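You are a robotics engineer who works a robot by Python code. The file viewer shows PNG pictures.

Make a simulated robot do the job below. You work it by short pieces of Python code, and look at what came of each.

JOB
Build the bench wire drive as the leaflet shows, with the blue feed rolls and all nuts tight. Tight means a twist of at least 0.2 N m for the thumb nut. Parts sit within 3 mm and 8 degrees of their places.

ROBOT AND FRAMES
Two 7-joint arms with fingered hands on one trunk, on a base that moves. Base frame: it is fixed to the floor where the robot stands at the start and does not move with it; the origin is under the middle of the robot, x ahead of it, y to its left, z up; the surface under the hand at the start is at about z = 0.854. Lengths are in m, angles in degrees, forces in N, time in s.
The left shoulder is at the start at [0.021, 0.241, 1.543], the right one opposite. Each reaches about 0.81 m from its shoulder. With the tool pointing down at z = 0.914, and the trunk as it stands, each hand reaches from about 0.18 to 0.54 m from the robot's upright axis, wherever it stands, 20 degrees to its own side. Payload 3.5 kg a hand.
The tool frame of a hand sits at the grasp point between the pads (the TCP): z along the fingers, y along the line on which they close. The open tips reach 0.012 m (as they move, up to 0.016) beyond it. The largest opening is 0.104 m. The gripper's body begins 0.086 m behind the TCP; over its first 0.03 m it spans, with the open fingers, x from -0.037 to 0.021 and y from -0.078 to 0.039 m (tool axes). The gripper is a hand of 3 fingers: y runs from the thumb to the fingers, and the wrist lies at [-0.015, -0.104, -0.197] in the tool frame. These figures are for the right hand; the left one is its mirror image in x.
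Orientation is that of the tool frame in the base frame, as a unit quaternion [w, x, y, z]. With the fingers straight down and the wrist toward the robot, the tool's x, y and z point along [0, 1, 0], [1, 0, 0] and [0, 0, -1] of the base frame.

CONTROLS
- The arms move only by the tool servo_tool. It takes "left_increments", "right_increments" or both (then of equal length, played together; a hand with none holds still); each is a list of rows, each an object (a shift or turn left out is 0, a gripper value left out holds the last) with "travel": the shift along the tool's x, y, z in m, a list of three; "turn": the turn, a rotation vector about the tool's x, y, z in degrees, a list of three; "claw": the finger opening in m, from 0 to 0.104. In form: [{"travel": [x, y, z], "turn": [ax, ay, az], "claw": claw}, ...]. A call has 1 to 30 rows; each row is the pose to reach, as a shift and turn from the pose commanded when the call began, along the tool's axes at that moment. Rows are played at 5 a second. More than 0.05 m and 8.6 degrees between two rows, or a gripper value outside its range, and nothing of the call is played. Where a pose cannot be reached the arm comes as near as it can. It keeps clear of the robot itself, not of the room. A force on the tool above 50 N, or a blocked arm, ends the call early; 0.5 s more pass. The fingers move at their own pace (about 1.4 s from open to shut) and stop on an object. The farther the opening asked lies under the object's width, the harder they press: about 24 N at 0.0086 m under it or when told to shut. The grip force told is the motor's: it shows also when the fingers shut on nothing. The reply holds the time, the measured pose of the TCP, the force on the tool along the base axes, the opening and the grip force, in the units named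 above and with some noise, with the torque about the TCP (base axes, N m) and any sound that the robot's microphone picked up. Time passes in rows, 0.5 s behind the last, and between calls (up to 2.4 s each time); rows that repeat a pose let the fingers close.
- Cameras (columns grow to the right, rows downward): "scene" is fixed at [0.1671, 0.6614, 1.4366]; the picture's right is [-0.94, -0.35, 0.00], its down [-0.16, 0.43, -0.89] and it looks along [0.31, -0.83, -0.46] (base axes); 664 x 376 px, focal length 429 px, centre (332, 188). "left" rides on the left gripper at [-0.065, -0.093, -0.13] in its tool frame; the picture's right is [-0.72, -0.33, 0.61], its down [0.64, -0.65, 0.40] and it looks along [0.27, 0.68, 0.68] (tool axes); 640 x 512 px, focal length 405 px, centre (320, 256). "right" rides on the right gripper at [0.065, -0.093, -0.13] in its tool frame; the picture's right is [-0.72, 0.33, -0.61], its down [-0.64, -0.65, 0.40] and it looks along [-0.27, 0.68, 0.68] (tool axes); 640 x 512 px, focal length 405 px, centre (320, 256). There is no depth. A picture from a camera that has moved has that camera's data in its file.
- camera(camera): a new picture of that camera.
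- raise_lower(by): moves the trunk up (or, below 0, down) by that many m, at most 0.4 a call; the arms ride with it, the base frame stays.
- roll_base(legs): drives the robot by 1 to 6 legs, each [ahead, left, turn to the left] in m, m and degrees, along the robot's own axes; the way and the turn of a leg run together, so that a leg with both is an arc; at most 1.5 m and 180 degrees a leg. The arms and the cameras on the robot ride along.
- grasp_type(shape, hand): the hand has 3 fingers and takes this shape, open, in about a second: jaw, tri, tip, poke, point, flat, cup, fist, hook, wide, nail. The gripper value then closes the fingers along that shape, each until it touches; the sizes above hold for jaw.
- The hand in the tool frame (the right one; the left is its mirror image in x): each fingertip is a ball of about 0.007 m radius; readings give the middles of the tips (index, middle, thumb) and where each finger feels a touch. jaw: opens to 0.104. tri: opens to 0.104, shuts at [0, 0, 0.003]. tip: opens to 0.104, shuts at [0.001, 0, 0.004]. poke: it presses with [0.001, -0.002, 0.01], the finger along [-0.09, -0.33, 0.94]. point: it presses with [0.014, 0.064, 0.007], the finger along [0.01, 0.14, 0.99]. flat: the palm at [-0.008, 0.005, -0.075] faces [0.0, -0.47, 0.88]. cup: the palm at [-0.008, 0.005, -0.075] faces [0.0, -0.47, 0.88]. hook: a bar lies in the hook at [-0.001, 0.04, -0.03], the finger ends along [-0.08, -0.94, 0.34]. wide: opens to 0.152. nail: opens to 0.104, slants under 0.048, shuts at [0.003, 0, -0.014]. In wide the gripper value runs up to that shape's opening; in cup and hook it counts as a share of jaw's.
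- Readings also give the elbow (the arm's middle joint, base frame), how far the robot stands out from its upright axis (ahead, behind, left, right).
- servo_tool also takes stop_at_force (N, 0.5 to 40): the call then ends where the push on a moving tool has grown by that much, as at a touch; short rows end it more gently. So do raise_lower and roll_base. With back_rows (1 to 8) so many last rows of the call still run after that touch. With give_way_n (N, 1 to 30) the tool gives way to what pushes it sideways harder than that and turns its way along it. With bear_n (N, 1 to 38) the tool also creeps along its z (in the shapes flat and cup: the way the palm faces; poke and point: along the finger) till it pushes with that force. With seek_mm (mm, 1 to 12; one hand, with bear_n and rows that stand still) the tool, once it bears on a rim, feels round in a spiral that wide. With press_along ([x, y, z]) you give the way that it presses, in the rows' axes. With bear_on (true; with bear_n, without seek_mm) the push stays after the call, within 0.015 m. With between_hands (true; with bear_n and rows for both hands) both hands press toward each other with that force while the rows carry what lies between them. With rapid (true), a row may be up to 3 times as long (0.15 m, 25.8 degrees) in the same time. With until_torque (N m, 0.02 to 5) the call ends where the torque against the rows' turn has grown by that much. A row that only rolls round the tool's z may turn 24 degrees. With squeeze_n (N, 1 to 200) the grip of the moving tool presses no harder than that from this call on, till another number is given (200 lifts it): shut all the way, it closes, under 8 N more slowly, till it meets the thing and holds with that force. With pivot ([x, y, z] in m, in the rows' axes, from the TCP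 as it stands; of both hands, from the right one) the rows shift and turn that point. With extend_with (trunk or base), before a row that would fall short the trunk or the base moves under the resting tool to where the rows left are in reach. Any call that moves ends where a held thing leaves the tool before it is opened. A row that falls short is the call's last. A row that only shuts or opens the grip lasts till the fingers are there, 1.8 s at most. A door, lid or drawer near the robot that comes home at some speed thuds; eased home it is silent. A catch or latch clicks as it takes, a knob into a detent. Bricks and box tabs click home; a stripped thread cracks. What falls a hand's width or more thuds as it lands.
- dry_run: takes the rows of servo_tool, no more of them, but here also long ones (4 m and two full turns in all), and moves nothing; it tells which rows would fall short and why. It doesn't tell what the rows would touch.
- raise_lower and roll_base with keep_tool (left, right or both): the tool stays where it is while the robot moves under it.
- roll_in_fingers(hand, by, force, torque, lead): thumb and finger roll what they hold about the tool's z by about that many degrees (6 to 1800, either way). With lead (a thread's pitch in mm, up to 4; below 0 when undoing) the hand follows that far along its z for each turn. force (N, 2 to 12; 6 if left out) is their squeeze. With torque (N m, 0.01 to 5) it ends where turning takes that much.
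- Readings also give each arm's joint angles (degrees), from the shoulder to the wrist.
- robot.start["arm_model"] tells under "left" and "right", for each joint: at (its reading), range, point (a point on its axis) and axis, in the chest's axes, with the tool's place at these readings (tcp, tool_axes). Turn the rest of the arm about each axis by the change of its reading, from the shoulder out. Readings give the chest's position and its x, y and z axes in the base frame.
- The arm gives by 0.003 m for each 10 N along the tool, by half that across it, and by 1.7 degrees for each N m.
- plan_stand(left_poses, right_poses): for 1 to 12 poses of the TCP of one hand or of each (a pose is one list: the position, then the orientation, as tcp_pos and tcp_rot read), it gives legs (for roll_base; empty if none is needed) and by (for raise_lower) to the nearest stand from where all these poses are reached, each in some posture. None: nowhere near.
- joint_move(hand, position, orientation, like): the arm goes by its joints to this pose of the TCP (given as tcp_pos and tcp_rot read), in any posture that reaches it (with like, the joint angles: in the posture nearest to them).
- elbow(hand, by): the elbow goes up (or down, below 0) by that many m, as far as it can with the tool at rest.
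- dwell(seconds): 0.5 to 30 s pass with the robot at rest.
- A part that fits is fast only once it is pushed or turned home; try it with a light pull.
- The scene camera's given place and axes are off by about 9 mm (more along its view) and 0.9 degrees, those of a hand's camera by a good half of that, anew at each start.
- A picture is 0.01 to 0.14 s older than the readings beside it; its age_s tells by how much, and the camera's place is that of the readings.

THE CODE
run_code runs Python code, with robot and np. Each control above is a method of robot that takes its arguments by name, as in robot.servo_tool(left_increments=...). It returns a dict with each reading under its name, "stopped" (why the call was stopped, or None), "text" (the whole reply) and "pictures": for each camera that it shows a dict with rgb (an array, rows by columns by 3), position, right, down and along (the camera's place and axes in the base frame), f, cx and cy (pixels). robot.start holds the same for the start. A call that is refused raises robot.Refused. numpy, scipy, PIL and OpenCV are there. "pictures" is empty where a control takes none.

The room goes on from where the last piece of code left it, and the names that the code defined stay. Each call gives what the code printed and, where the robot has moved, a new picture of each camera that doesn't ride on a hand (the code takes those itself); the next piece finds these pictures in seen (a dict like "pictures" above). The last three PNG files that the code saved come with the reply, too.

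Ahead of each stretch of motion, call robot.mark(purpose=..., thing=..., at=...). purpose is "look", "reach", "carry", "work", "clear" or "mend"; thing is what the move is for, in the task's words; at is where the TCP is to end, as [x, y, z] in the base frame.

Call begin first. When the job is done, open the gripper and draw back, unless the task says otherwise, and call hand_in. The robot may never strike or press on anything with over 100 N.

Request:
begin()

```text
The code runs in /workdir/runs/start0.
clock: 0.0
left_tcp_pos: [0.4721, 0.002, 1.3196]
left_tcp_rot: [0.0, 0.707, 0.707, 0.0]
left_force: [-0.1, -0.1, -0.8]
left_wrist_torque: [0.0, -0.01, -0.02]
left_opening: 0.1036
left_finger_force: 0.1
left_shape: jaw
left_fingertips: [[-0.0065, 0.0582, 0.0035], [0.0111, 0.0593, 0.0034], [0.0, -0.0588, 0.0019]]
left_joint angles: [48.4, 0.0, -46.5, 101.0, 8.5, -108.6, 48.7]
left_elbow: [0.2612, 0.2213, 1.3564]
right_tcp_pos: [0.333, -0.4149, 1.1789]
right_tcp_rot: [0.0, 0.707, 0.707, 0.0]
right_force: [-0.1, -0.6, 0.1]
right_wrist_torque: [-0.01, -0.02, 0.0]
right_opening: 0.1035
right_finger_force: 0.1
right_shape: jaw
right_fingertips: [[0.0059, 0.0579, 0.0028], [-0.0103, 0.0587, 0.0041], [-0.0001, -0.0589, 0.0019]]
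right_joint angles: [-30.6, 52.6, 17.9, 123.5, 42.3, -57.9, 19.5]
right_elbow: [-0.0445, -0.4854, 1.3771]
trunk travel left (down, up): [-0.637, 0.117]
robot x, y, heading: [-0.0008, 0.0001, 0.0]
stands out: [0.549, 0.24, 0.305, 0.559]
chest position: [0.0003, 0.0003, 1.5428]
chest axes: [[1.0, 0.0, -0.0029], [0.0, 1.0, 0.0], [0.0029, 0.0, 1.0]]
at 0 s; pictures: scene
```

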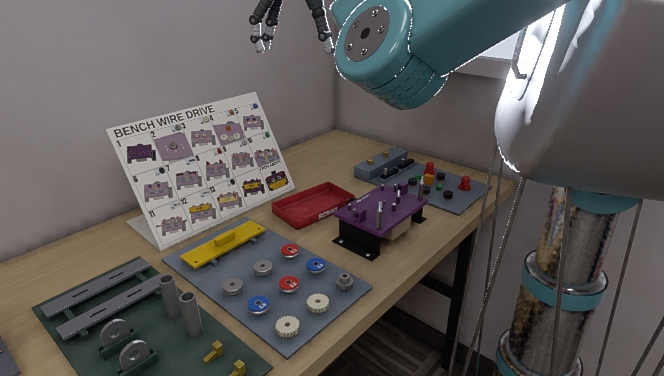

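```python
from PIL import Image
import json
print({k:v for k,v in robot.start.items() if k not in ('pictures','text')})
def save(p,name,scale=1,crop=None):
    im=Image.fromarray(p['rgb'])
    if crop: im=im.crop(crop)
    if scale!=1: im=im.resize((int(im.width*scale),int(im.height*scale)),Image.LANCZOS)
    im.save(name)
P={}
for c in ['scene','left','right']:
    r=robot.camera(camera=c); P[c]=r['pictures'][c]
    print(c,{k:v for k,v in P[c].items() if k!='rgb'})
save(P['scene'],'s.png',2.5);save(P['left'],'l.png',2);save(P['right'],'r.png',2)
```

```text
{'stopped': None, 'clock': 0.0, 'left_tcp_pos': [0.4721, 0.002, 1.3196], 'left_tcp_rot': [0.0, 0.707, 0.707, 0.0], 'left_force': [-0.1, -0.1, -0.8], 'left_wrist_torque': [0.0, -0.01, -0.02], 'left_opening': 0.1036, 'left_finger_force': 0.1, 'left_shape': 'jaw', 'left_fingertips': [[-0.0065, 0.0582, 0.0035], [0.0111, 0.0593, 0.0034], [0.0, -0.0588, 0.0019]], 'left_joint angles': [48.4, 0.0, -46.5, 101.0, 8.5, -108.6, 48.7], 'left_elbow': [0.2612, 0.2213, 1.3564], 'right_tcp_pos': [0.333, -0.4149, 1.1789], 'right_tcp_rot': [0.0, 0.707, 0.707, 0.0], 'right_force': [-0.1, -0.6, 0.1], 'right_wrist_torque': [-0.01, -0.02, 0.0], 'right_opening': 0.1035, 'right_finger_force': 0.1, 'right_shape': 'jaw', 'right_fingertips': [[0.0059, 0.0579, 0.0028], [-0.0103, 0.0587, 0.0041], [-0.0001, -0.0589, 0.0019]], 'right_joint angles': [-30.6, 52.6, 17.9, 123.5, 42.3, -57.9, 19.5], 'right_elbow': [-0.0445, -0.4854, 1.3771], 'trunk travel left (down, up)': [-0.637, 0.117], 'robot x, y, heading': [-0.0008, 0.0001, 0.0], 'stands out': [0.549, 0.24, 0.305, 0.559], 'chest position': [0.0003, 0.0003, 1.5428], 'chest axes': [[1.0, 0.0, -0.0029], [0.0, 1.0, 0.0], [0.0029, 0.0, 1.0]], 'arm_model': {'left': {'at': [48.37, -0.01, -46.47, 101.0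, 8.53, -108.63, 48.68], 'range': [[-66.0, 170.0], [-23.0, 147.0], [-147.0, 147.0], [2.0, 144.0], [-164.0, 164.0], [-115.0, 115.0], [-172.0, 172.0]], 'point': [[0.02, 0.1735, 0.0], [0.02, 0.2405, 0.0], [0.0876, 0.2405, -0.0601], [0.2586, 0.2196, -0.1855], [0.3095, 0.1522, -0.1451], [0.3674, 0.0175, -0.0254], [0.4007, 0.0176, -0.0693]], 'axis': [[0.0, -1.0, 0.0], [0.6642, 0.0, 0.7475], [-0.7475, 0.0002, 0.6642], [-0.4817, -0.6887, -0.5419], [-0.3063, 0.7116, -0.6323], [-0.5981, -0.6606, -0.4537], [-0.6039, -0.0007, 0.7971]], 'slides': [False, False, False, False, False, False, False], 'tcp': [0.4724, 0.0026, -0.2224], 'tool_axes': [[-0.0007, 1.0, 0.0004], [1.0, 0.0007, 0.0026], [0.0026, 0.0004, -1.0]]}, 'right': {'at': [-30.6, 52.65, 17.88, 123.45, 42.33, -57.89, 19.5], 'range': [[-66.0, 170.0], [-23.0, 147.0], [-147.0, 147.0], [2.0, 144.0], [-164.0, 164.0], [-115.0, 115.0], [-172.0, 172.0]], 'point': [[0.02, -0.1735, 0.0], [0.02, -0.2405, 0.0], [-0.008, -0.3124, -0.0473], [-0.0461, -0.4856, -0.1654], [0.0468, -0.4824, -0.177], [0.228, -0.4289, -0.1659], [0.2612, -0.4289, -0.2097]], 'axis': [[0.0, -1.0, 0.0], [-0.8607, 0.0, 0.5091], [-0.3089, -0.7949, -0.5222], [0.1209, -0.5774, 0.8074], [0.9574, 0.2828, 0.0589], [0.266, -0.9426, 0.2016], [0.6041, 0.0, -0.7969]], 'slides': [False, False, False, False, False, False, False], 'tcp': [0.333, -0.4138, -0.3628], 'tool_axes': [[0.0, 1.0, 0.0], [1.0, 0.0, 0.0029], [0.0029, 0.0, -1.0]]}}}
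scene {'position': array([0.1671, 0.6614, 1.4366]), 'right': array([-0.9372, -0.3488,  0.    ]), 'down': array([-0.1605,  0.4313, -0.8878]), 'along': array([ 0.3096, -0.8321, -0.4602]), 'f': 428.8, 'cx': 332.0, 'cy': 188.0, 'age_s': 0.067}
left {'position': array([ 0.3814, -0.0627,  1.4489]), 'right': array([-0.3263, -0.7191, -0.6137]), 'down': array([-0.6532,  0.6407, -0.4034]), 'along': array([ 0.6833,  0.2692, -0.6787]), 'f': 404.6, 'cx': 320.0, 'cy': 256.0, 'age_s': 0.024}
right {'position': array([ 0.2405, -0.3479,  1.3092]), 'right': array([ 0.3263, -0.7198,  0.6126]), 'down': array([-0.6534, -0.6402, -0.4041]), 'along': array([ 0.6831, -0.2684, -0.6793]), 'f': 404.6, 'cx': 320.0, 'cy': 256.0, 'age_s': 0.028}
at 0 s; pictures: s.png, l.png, r.png
```

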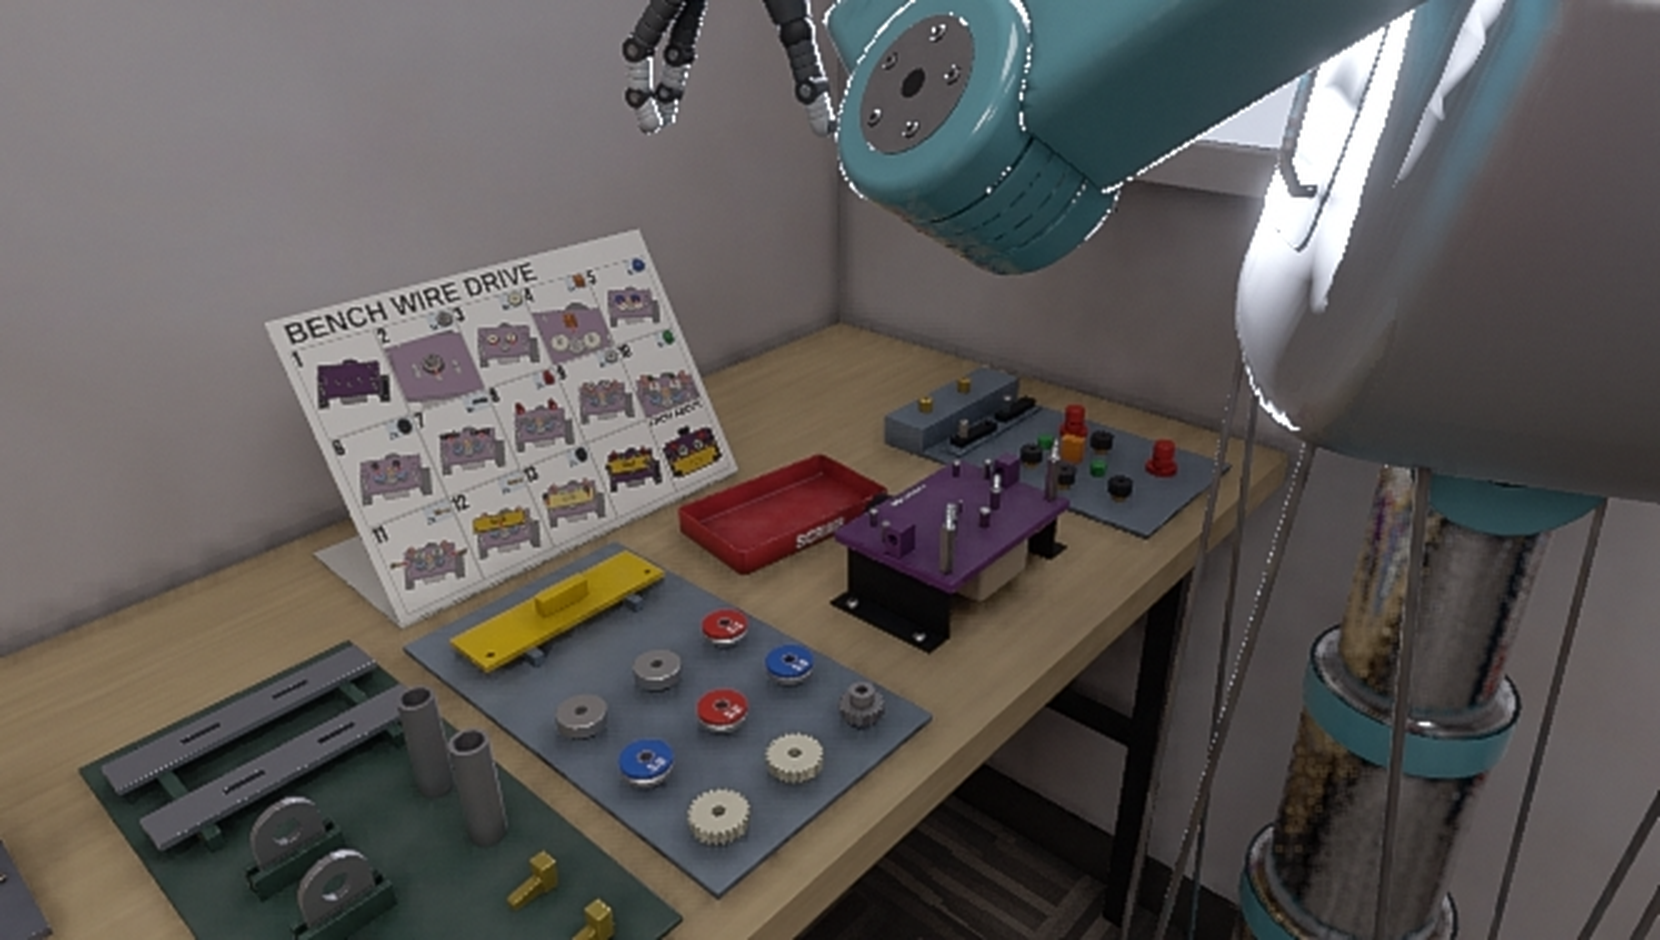

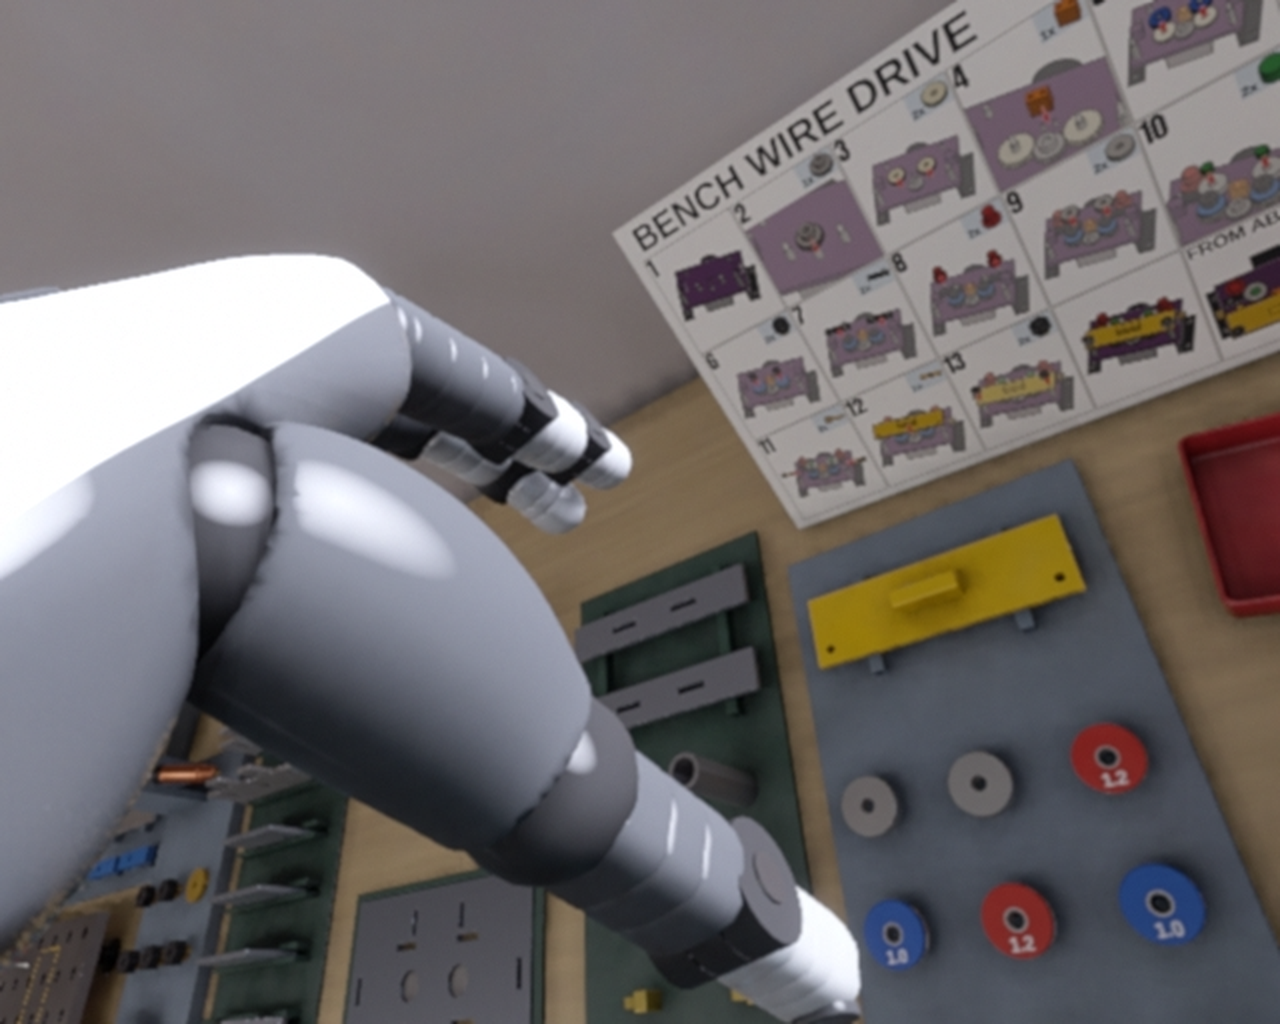

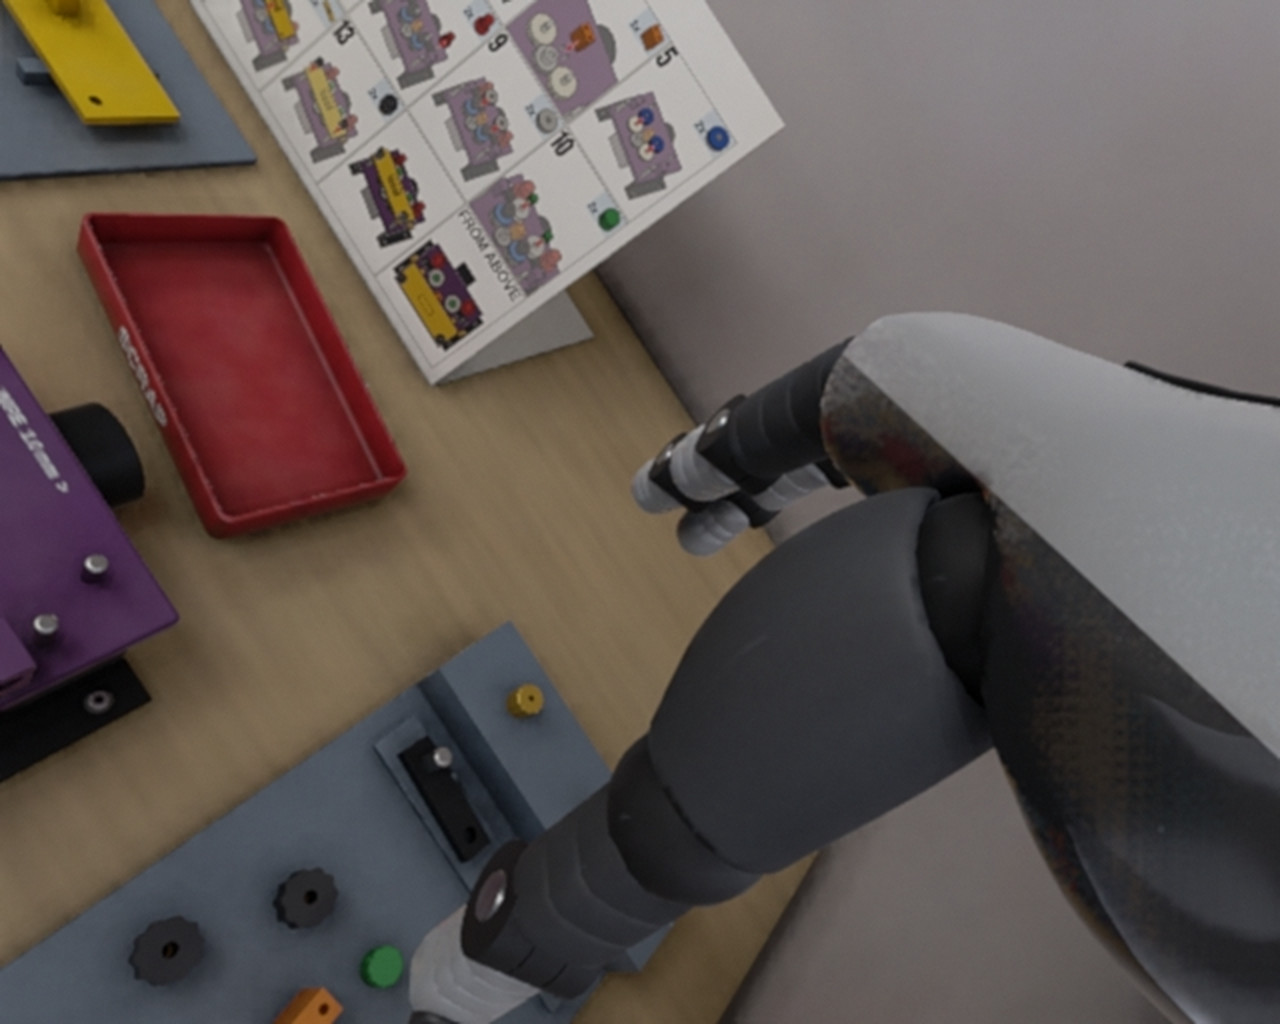

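```python
import cv2
def grab(c,n=6):
    ps=[robot.camera(camera=c)['pictures'][c] for _ in range(n)]
    p=dict(ps[-1]); p['rgb']=np.clip(np.mean([q['rgb'].astype(float) for q in ps],0),0,255).astype(np.uint8)
    return p
for c in ['scene','left','right']: P[c]=grab(c,8)
P0=dict(P)
def ray(p,u,v):
    d=np.array(p['along'])+np.array(p['right'])*(u-p['cx'])/p['f']+np.array(p['down'])*(v-p['cy'])/p['f']
    return d/np.linalg.norm(d)
def onz(p,u,v,z):
    d=ray(p,u,v); o=np.array(p['position']); return o+d*(z-o[2])/d[2]
def proj(p,X):
    d=np.array(X)-np.array(p['position']); z=d@np.array(p['along'])
    return np.array([p['cx']+p['f']*(d@np.array(p['right']))/z,p['cy']+p['f']*(d@np.array(p['down']))/z]).T
def tri(obs):
    A=np.zeros((3,3));b=np.zeros(3)
    for p,u,v in obs:
        d=ray(p,u,v);M=np.eye(3)-np.outer(d,d);A+=M;b+=M@np.array(p['position'])
    X=np.linalg.solve(A,b)
    return X,[np.round(proj(p,X)-[u,v],1) for p,u,v in obs]
S,L,R=P['scene'],P['left'],P['right']
print('TL',tri([(S,266/2.5,322/2.5),(L,613/2,234/2)]))
print('BL',tri([(S,402/2.5,627/2.5),(L,802/2,529/2)]))
print('TR',tri([(S,638/2.5,230/2.5),(R,785/2,125/2)]))
print('BR',tri([(S,737/2.5,470/2.5),(R,433/2,383/2)]))
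save(L,'l.png',4,(290,0,640,280));save(R,'r.png',4,(80,0,410,200));save(S,'s.png',6,(95,80,305,260))
```

```text
TL (array([ 0.96022861, -0.01710944,  1.116545  ]), [array([-1.3, -1.6]), array([2.2, 1.8])])
BL (array([0.82264703, 0.03845555, 0.85359742]), [array([-0.9, -0.5]), array([1.1, 0.7])])
TR (array([ 0.79299676, -0.3958723 ,  1.11485346]), [array([0.3, 0.9]), array([ 1.7, -1.5])])
BR (array([ 0.65228808, -0.33760517,  0.86149907]), [array([0.6, 0.6]), array([ 1.2, -1.3])])
at 0 s; pictures: l.png, r.png, s.png
```

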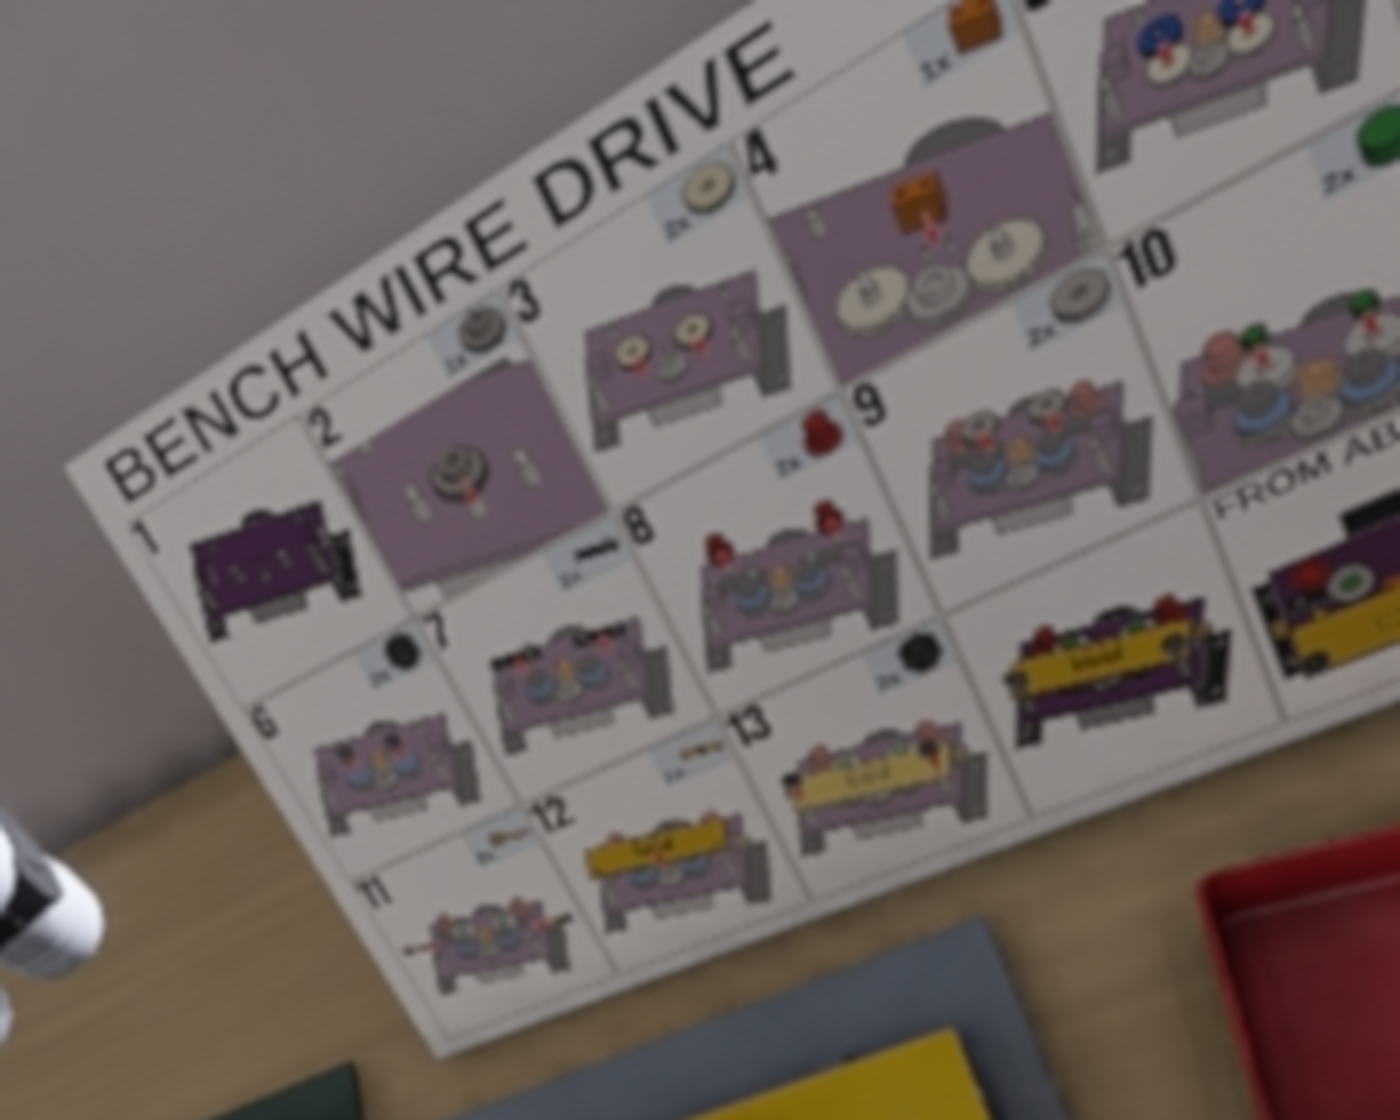

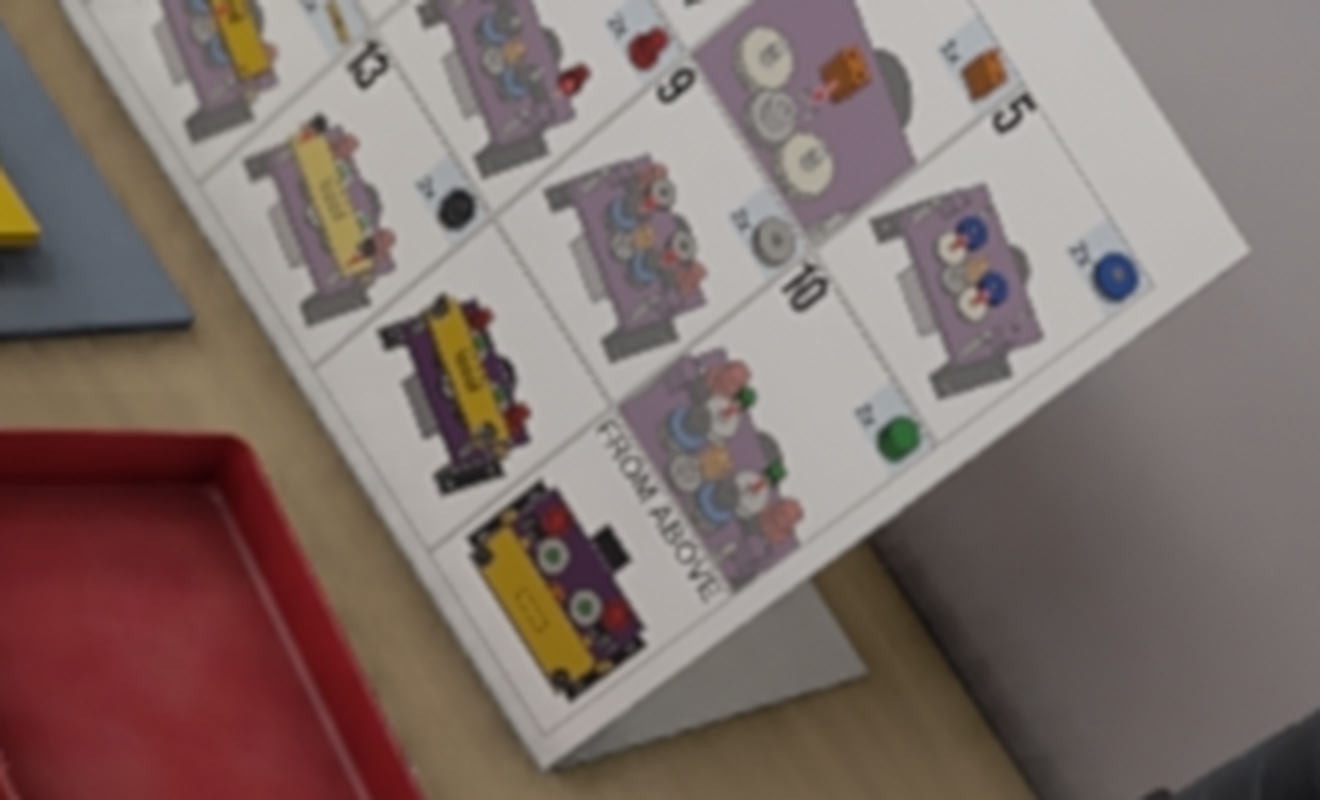

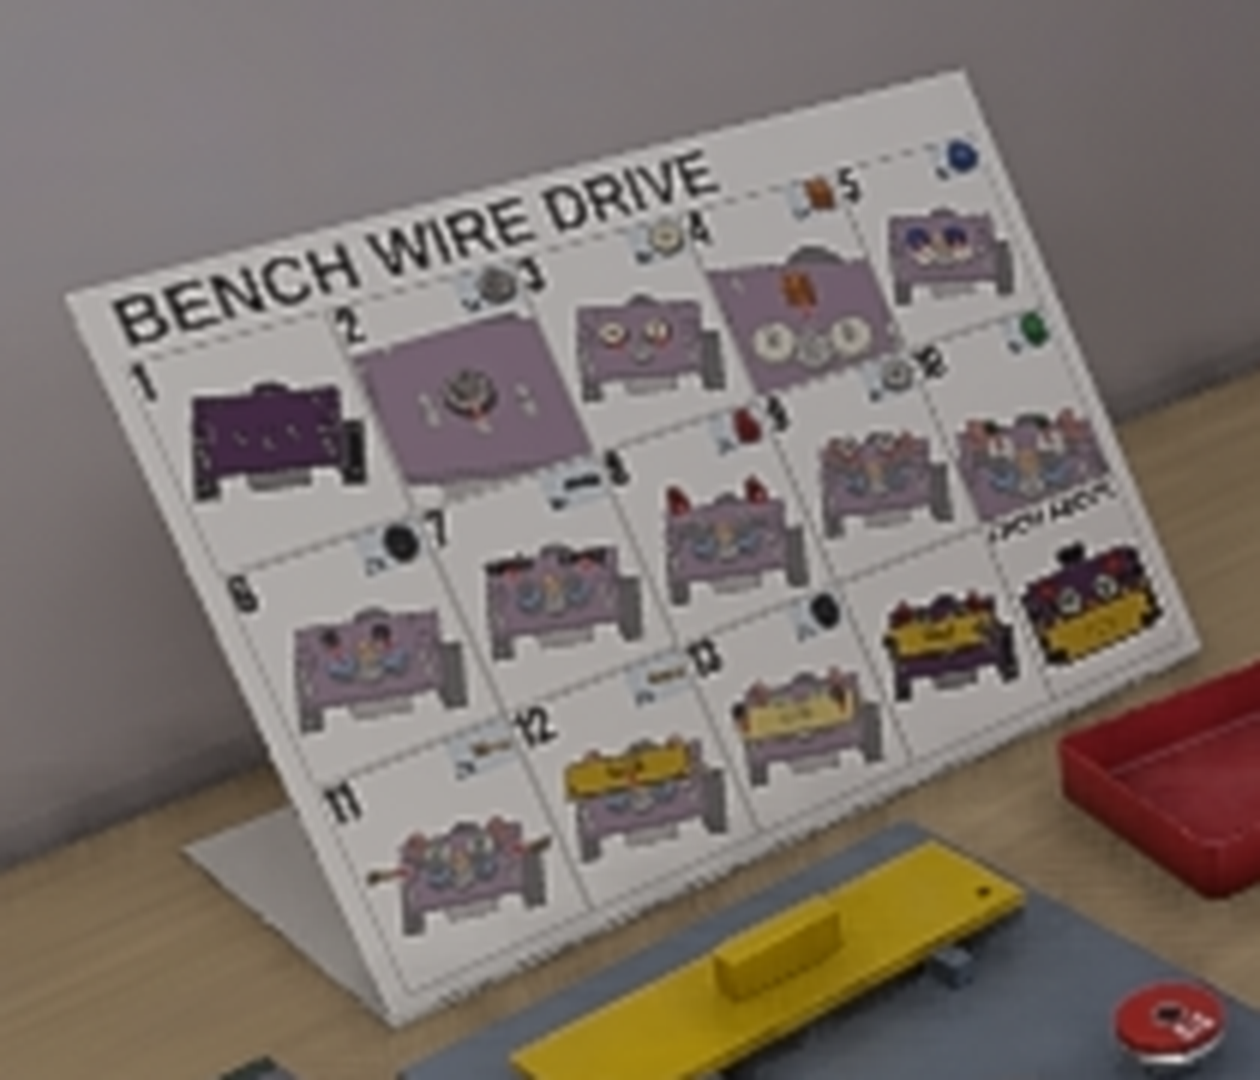

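```python
def ortho(p,z,x0,x1,y0,y1,res=0.001,grid=0.05):
    xs=np.arange(x1,x0,-res); ys=np.arange(y1,y0,-res)
    Y,X=np.meshgrid(ys,xs)
    pts=np.stack([X,Y,np.full_like(X,z)],-1).reshape(-1,3)
    uv=proj(p,pts).reshape(X.shape+(2,)).astype(np.float32)
    im=cv2.remap(p['rgb'],uv[...,0]-0.5,uv[...,1]-0.5,cv2.INTER_CUBIC)
    im=np.ascontiguousarray(im)
    if grid:
        for x in np.arange(np.ceil(x0/grid)*grid,x1,grid):
            r=int((x1-x)/res); im[r,::4]=(255,255,0); cv2.putText(im,'%.2f'%x,(2,r-2),0,0.4,(255,255,0),1)
        for y in np.arange(np.ceil(y0/grid)*grid,y1,grid):
            c=int((y1-y)/res); c=min(c,im.shape[1]-1); im[::4,c]=(255,255,0); cv2.putText(im,'%.2f'%y,(c+2,12),0,0.4,(255,255,0),1)
    return im
Image.fromarray(ortho(S,0.856,0.05,1.0,-0.75,0.55,grid=0.1)).save('s.png')
Image.fromarray(ortho(L,0.856,0.05,1.0,-0.75,0.55,grid=0.1)).save('l.png')
Image.fromarray(ortho(R,0.856,0.05,1.0,-0.75,0.55,grid=0.1)).save('r.png')
```

```text
at 0 s; pictures: s.png, l.png, r.png
```

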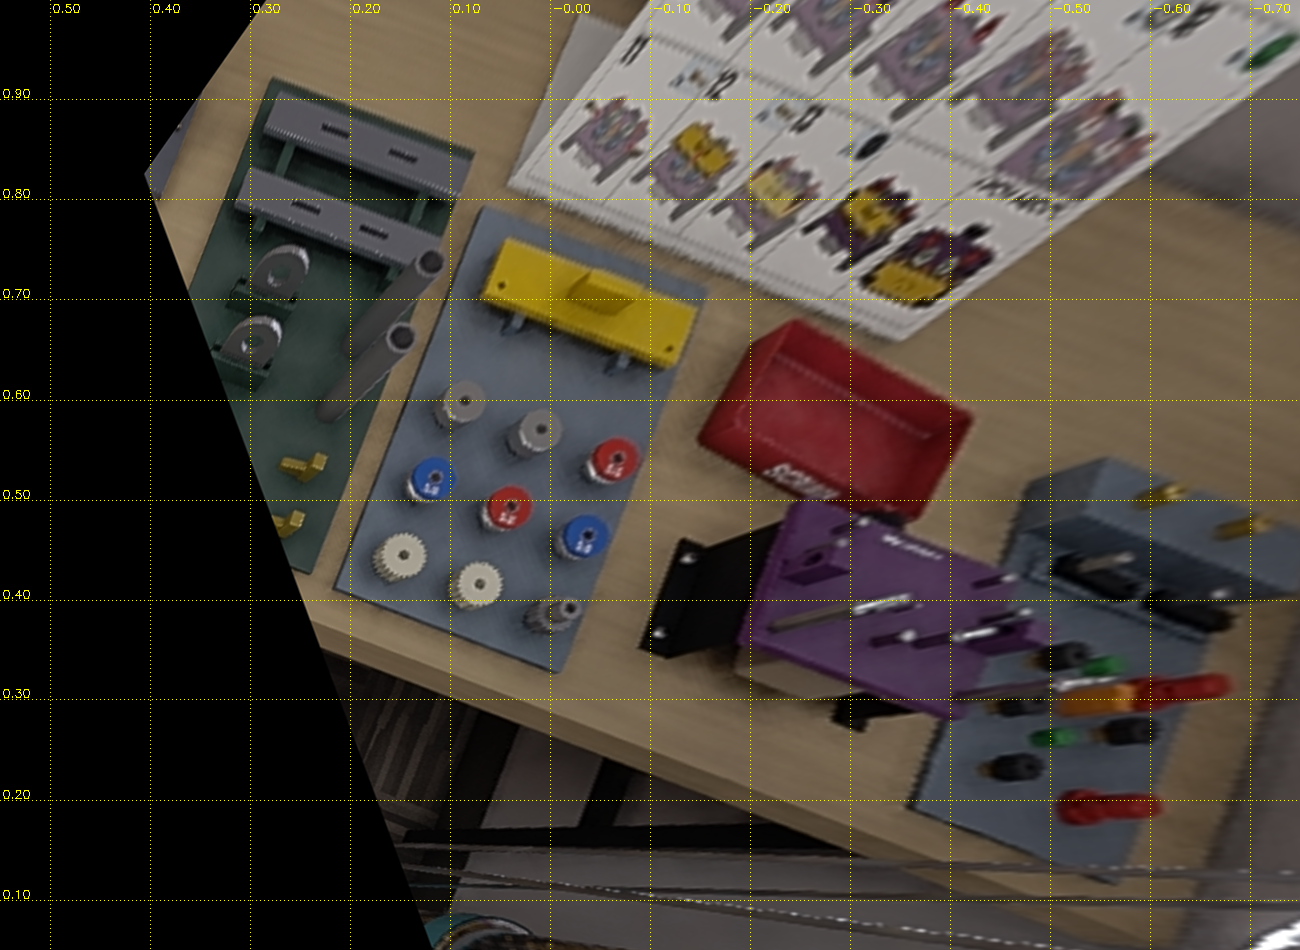

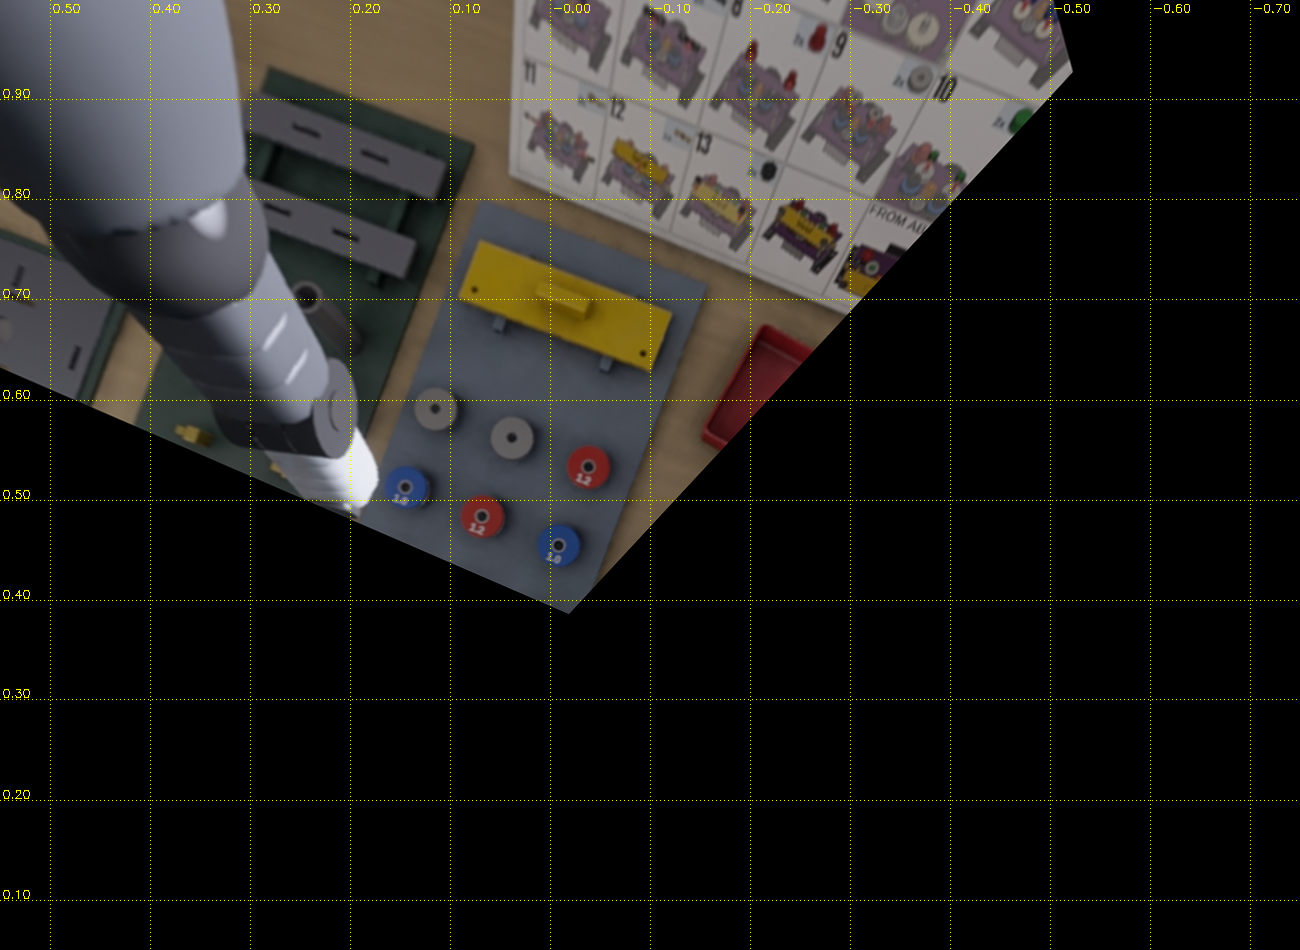

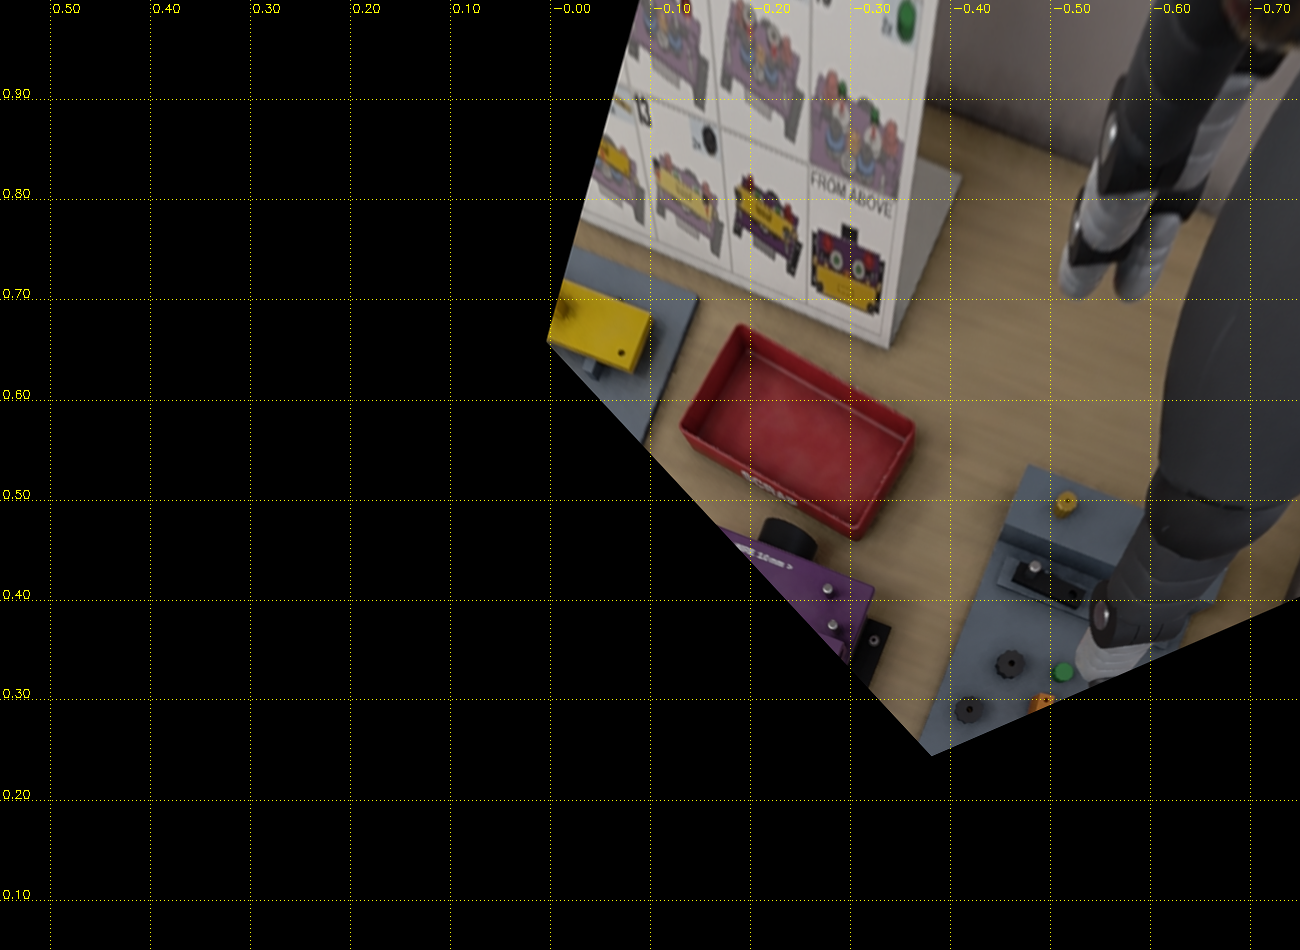

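```python
a=onz(S,900/2.5,770/2.5,0.854)
for nm,(u,v) in dict(backcorner=(840,323),rightfront=(1288,455),front1=(700,925),front2=(1190,545),back1=(0,657),back2=(330,530)).items():
    print(nm,onz(S,u/2.5,v/2.5,0.854).round(3))
print('R back',onz(R,600/2,270/2,.854).round(3),onz(R,700/2,420/2,.854).round(3),'R right',onz(R,815/2,855/2,.854).round(3),onz(R,725/2,1020/2,.854).round(3))
save(S,'s.png',6,(320,130,520,270))
save(S,'s2.png',5,(150,200,390,370))
save(S,'s3.png',4,(400,0,664,376))
```

```text
backcorner [ 0.723 -0.878  0.854]
rightfront [ 0.052 -0.623  0.854]
front1 [0.414 0.239 0.854]
front2 [ 0.149 -0.364  0.854]
back1 [1.121 0.2   0.854]
back2 [ 1.01  -0.076  0.854]
R back [ 0.907 -0.38   0.854] [ 0.846 -0.541  0.854] R right [ 0.543 -0.789  0.854] [ 0.401 -0.739  0.854]
at 0 s; pictures: s.png, s2.png, s3.png
```

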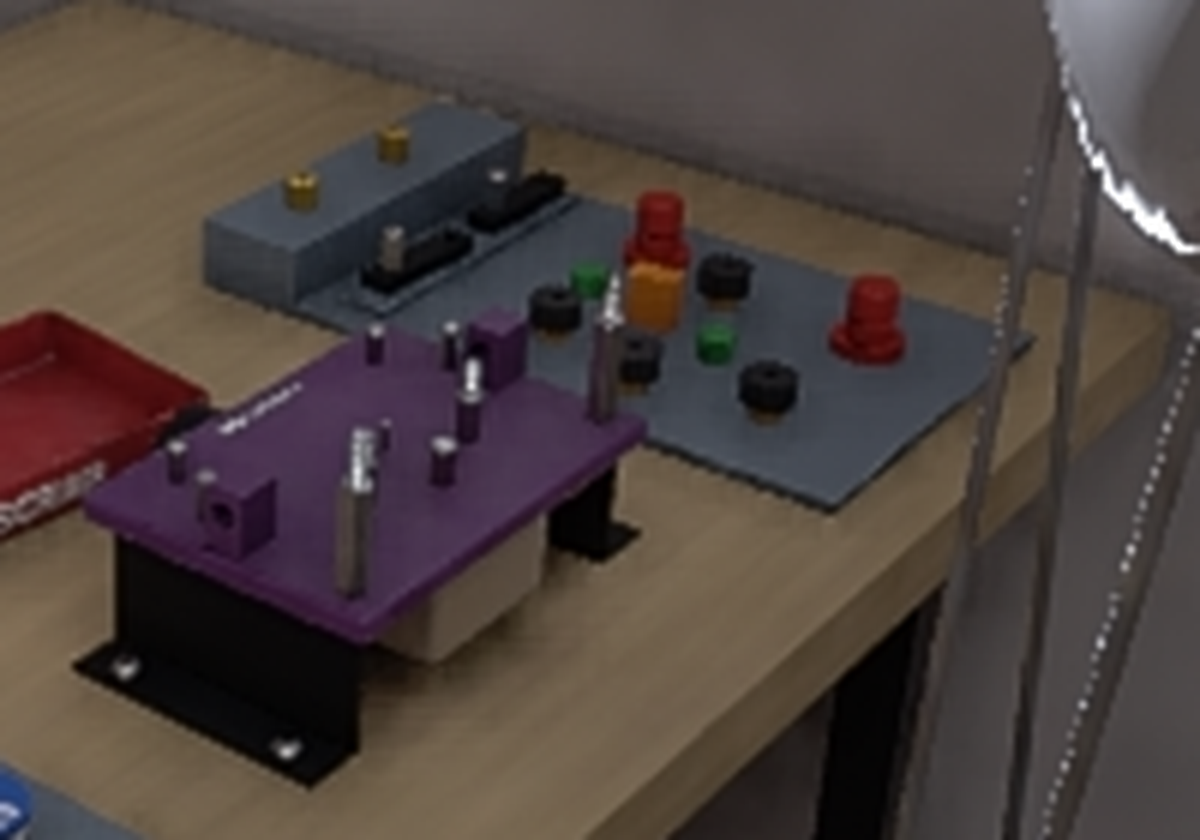

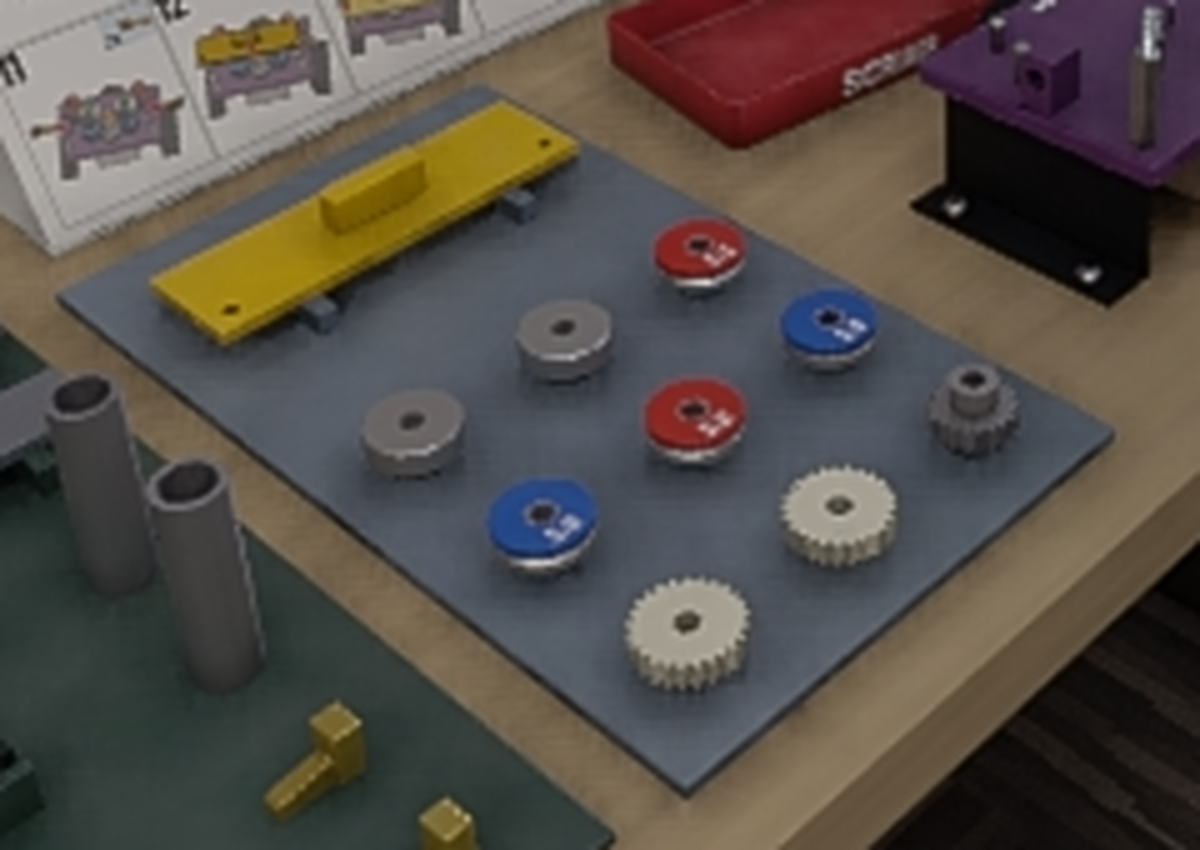

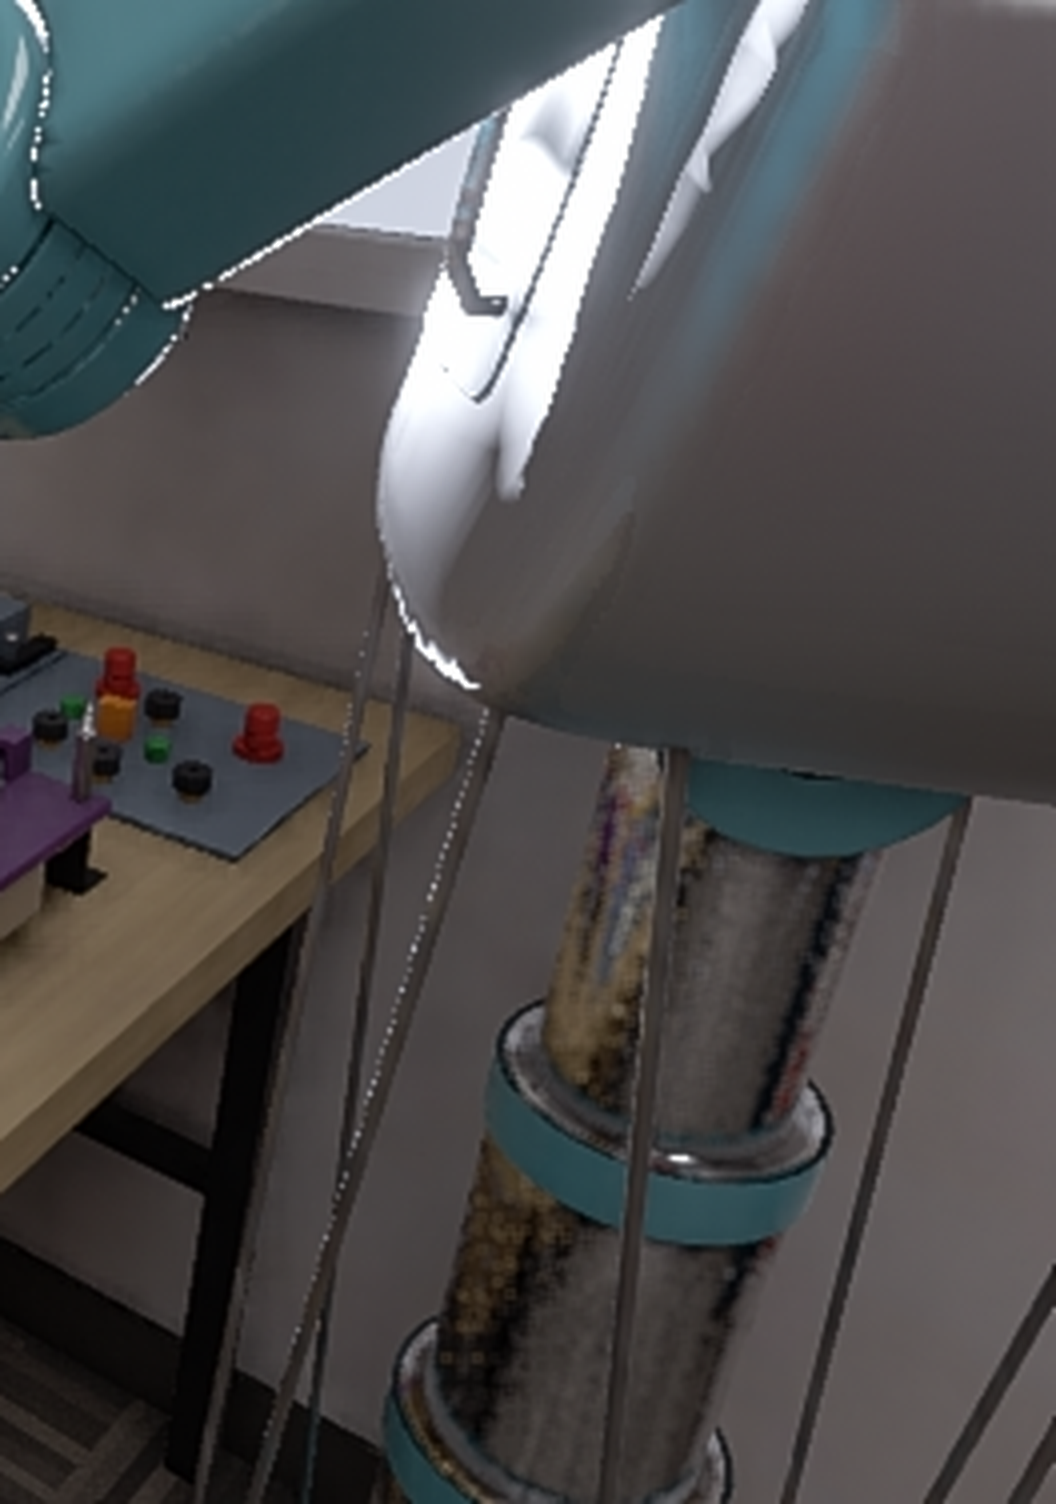

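```python
from scipy.spatial.transform import Rotation as Rot
np.set_printoptions(precision=4,suppress=True,linewidth=160)
r=robot.camera(camera='right'); print([k for k in r]); print(r['text'])
rs=[robot.camera(camera='right') for _ in range(10)]
for k in ['right_tcp_pos','right_tcp_rot','right_force','right_joint angles','robot x, y, heading']:
    if k in r: print(k,np.mean([q[k] for q in rs],0),np.std([q[k] for q in rs],0))
print(np.std([q['pictures']['right']['position'] for q in rs],0))
d=robot.dry_run(right_increments=[{'travel':[0.15,0.05,0.2]}]); print(d)
print([m for m in dir(robot) if not m.startswith('_')])
```

```text
['stopped', 'text', 'taken', 'pictures']
taken
[0. 0. 0.]
{'stopped': None, 'text': 'every row is in reach\nright fingertips at the last pose, as now bent (base frame): [[0.441, -0.258, 0.976], [0.442, -0.275, 0.975], [0.324, -0.264, 0.977]]', 'every row is in reach': '', 'right fingertips at the last pose, as now bent (base frame)': [[0.441, -0.258, 0.976], [0.442, -0.275, 0.975], [0.324, -0.264, 0.977]], 'pictures': {}}
['Refused', 'start']
at 0 s; pictures: scene
```

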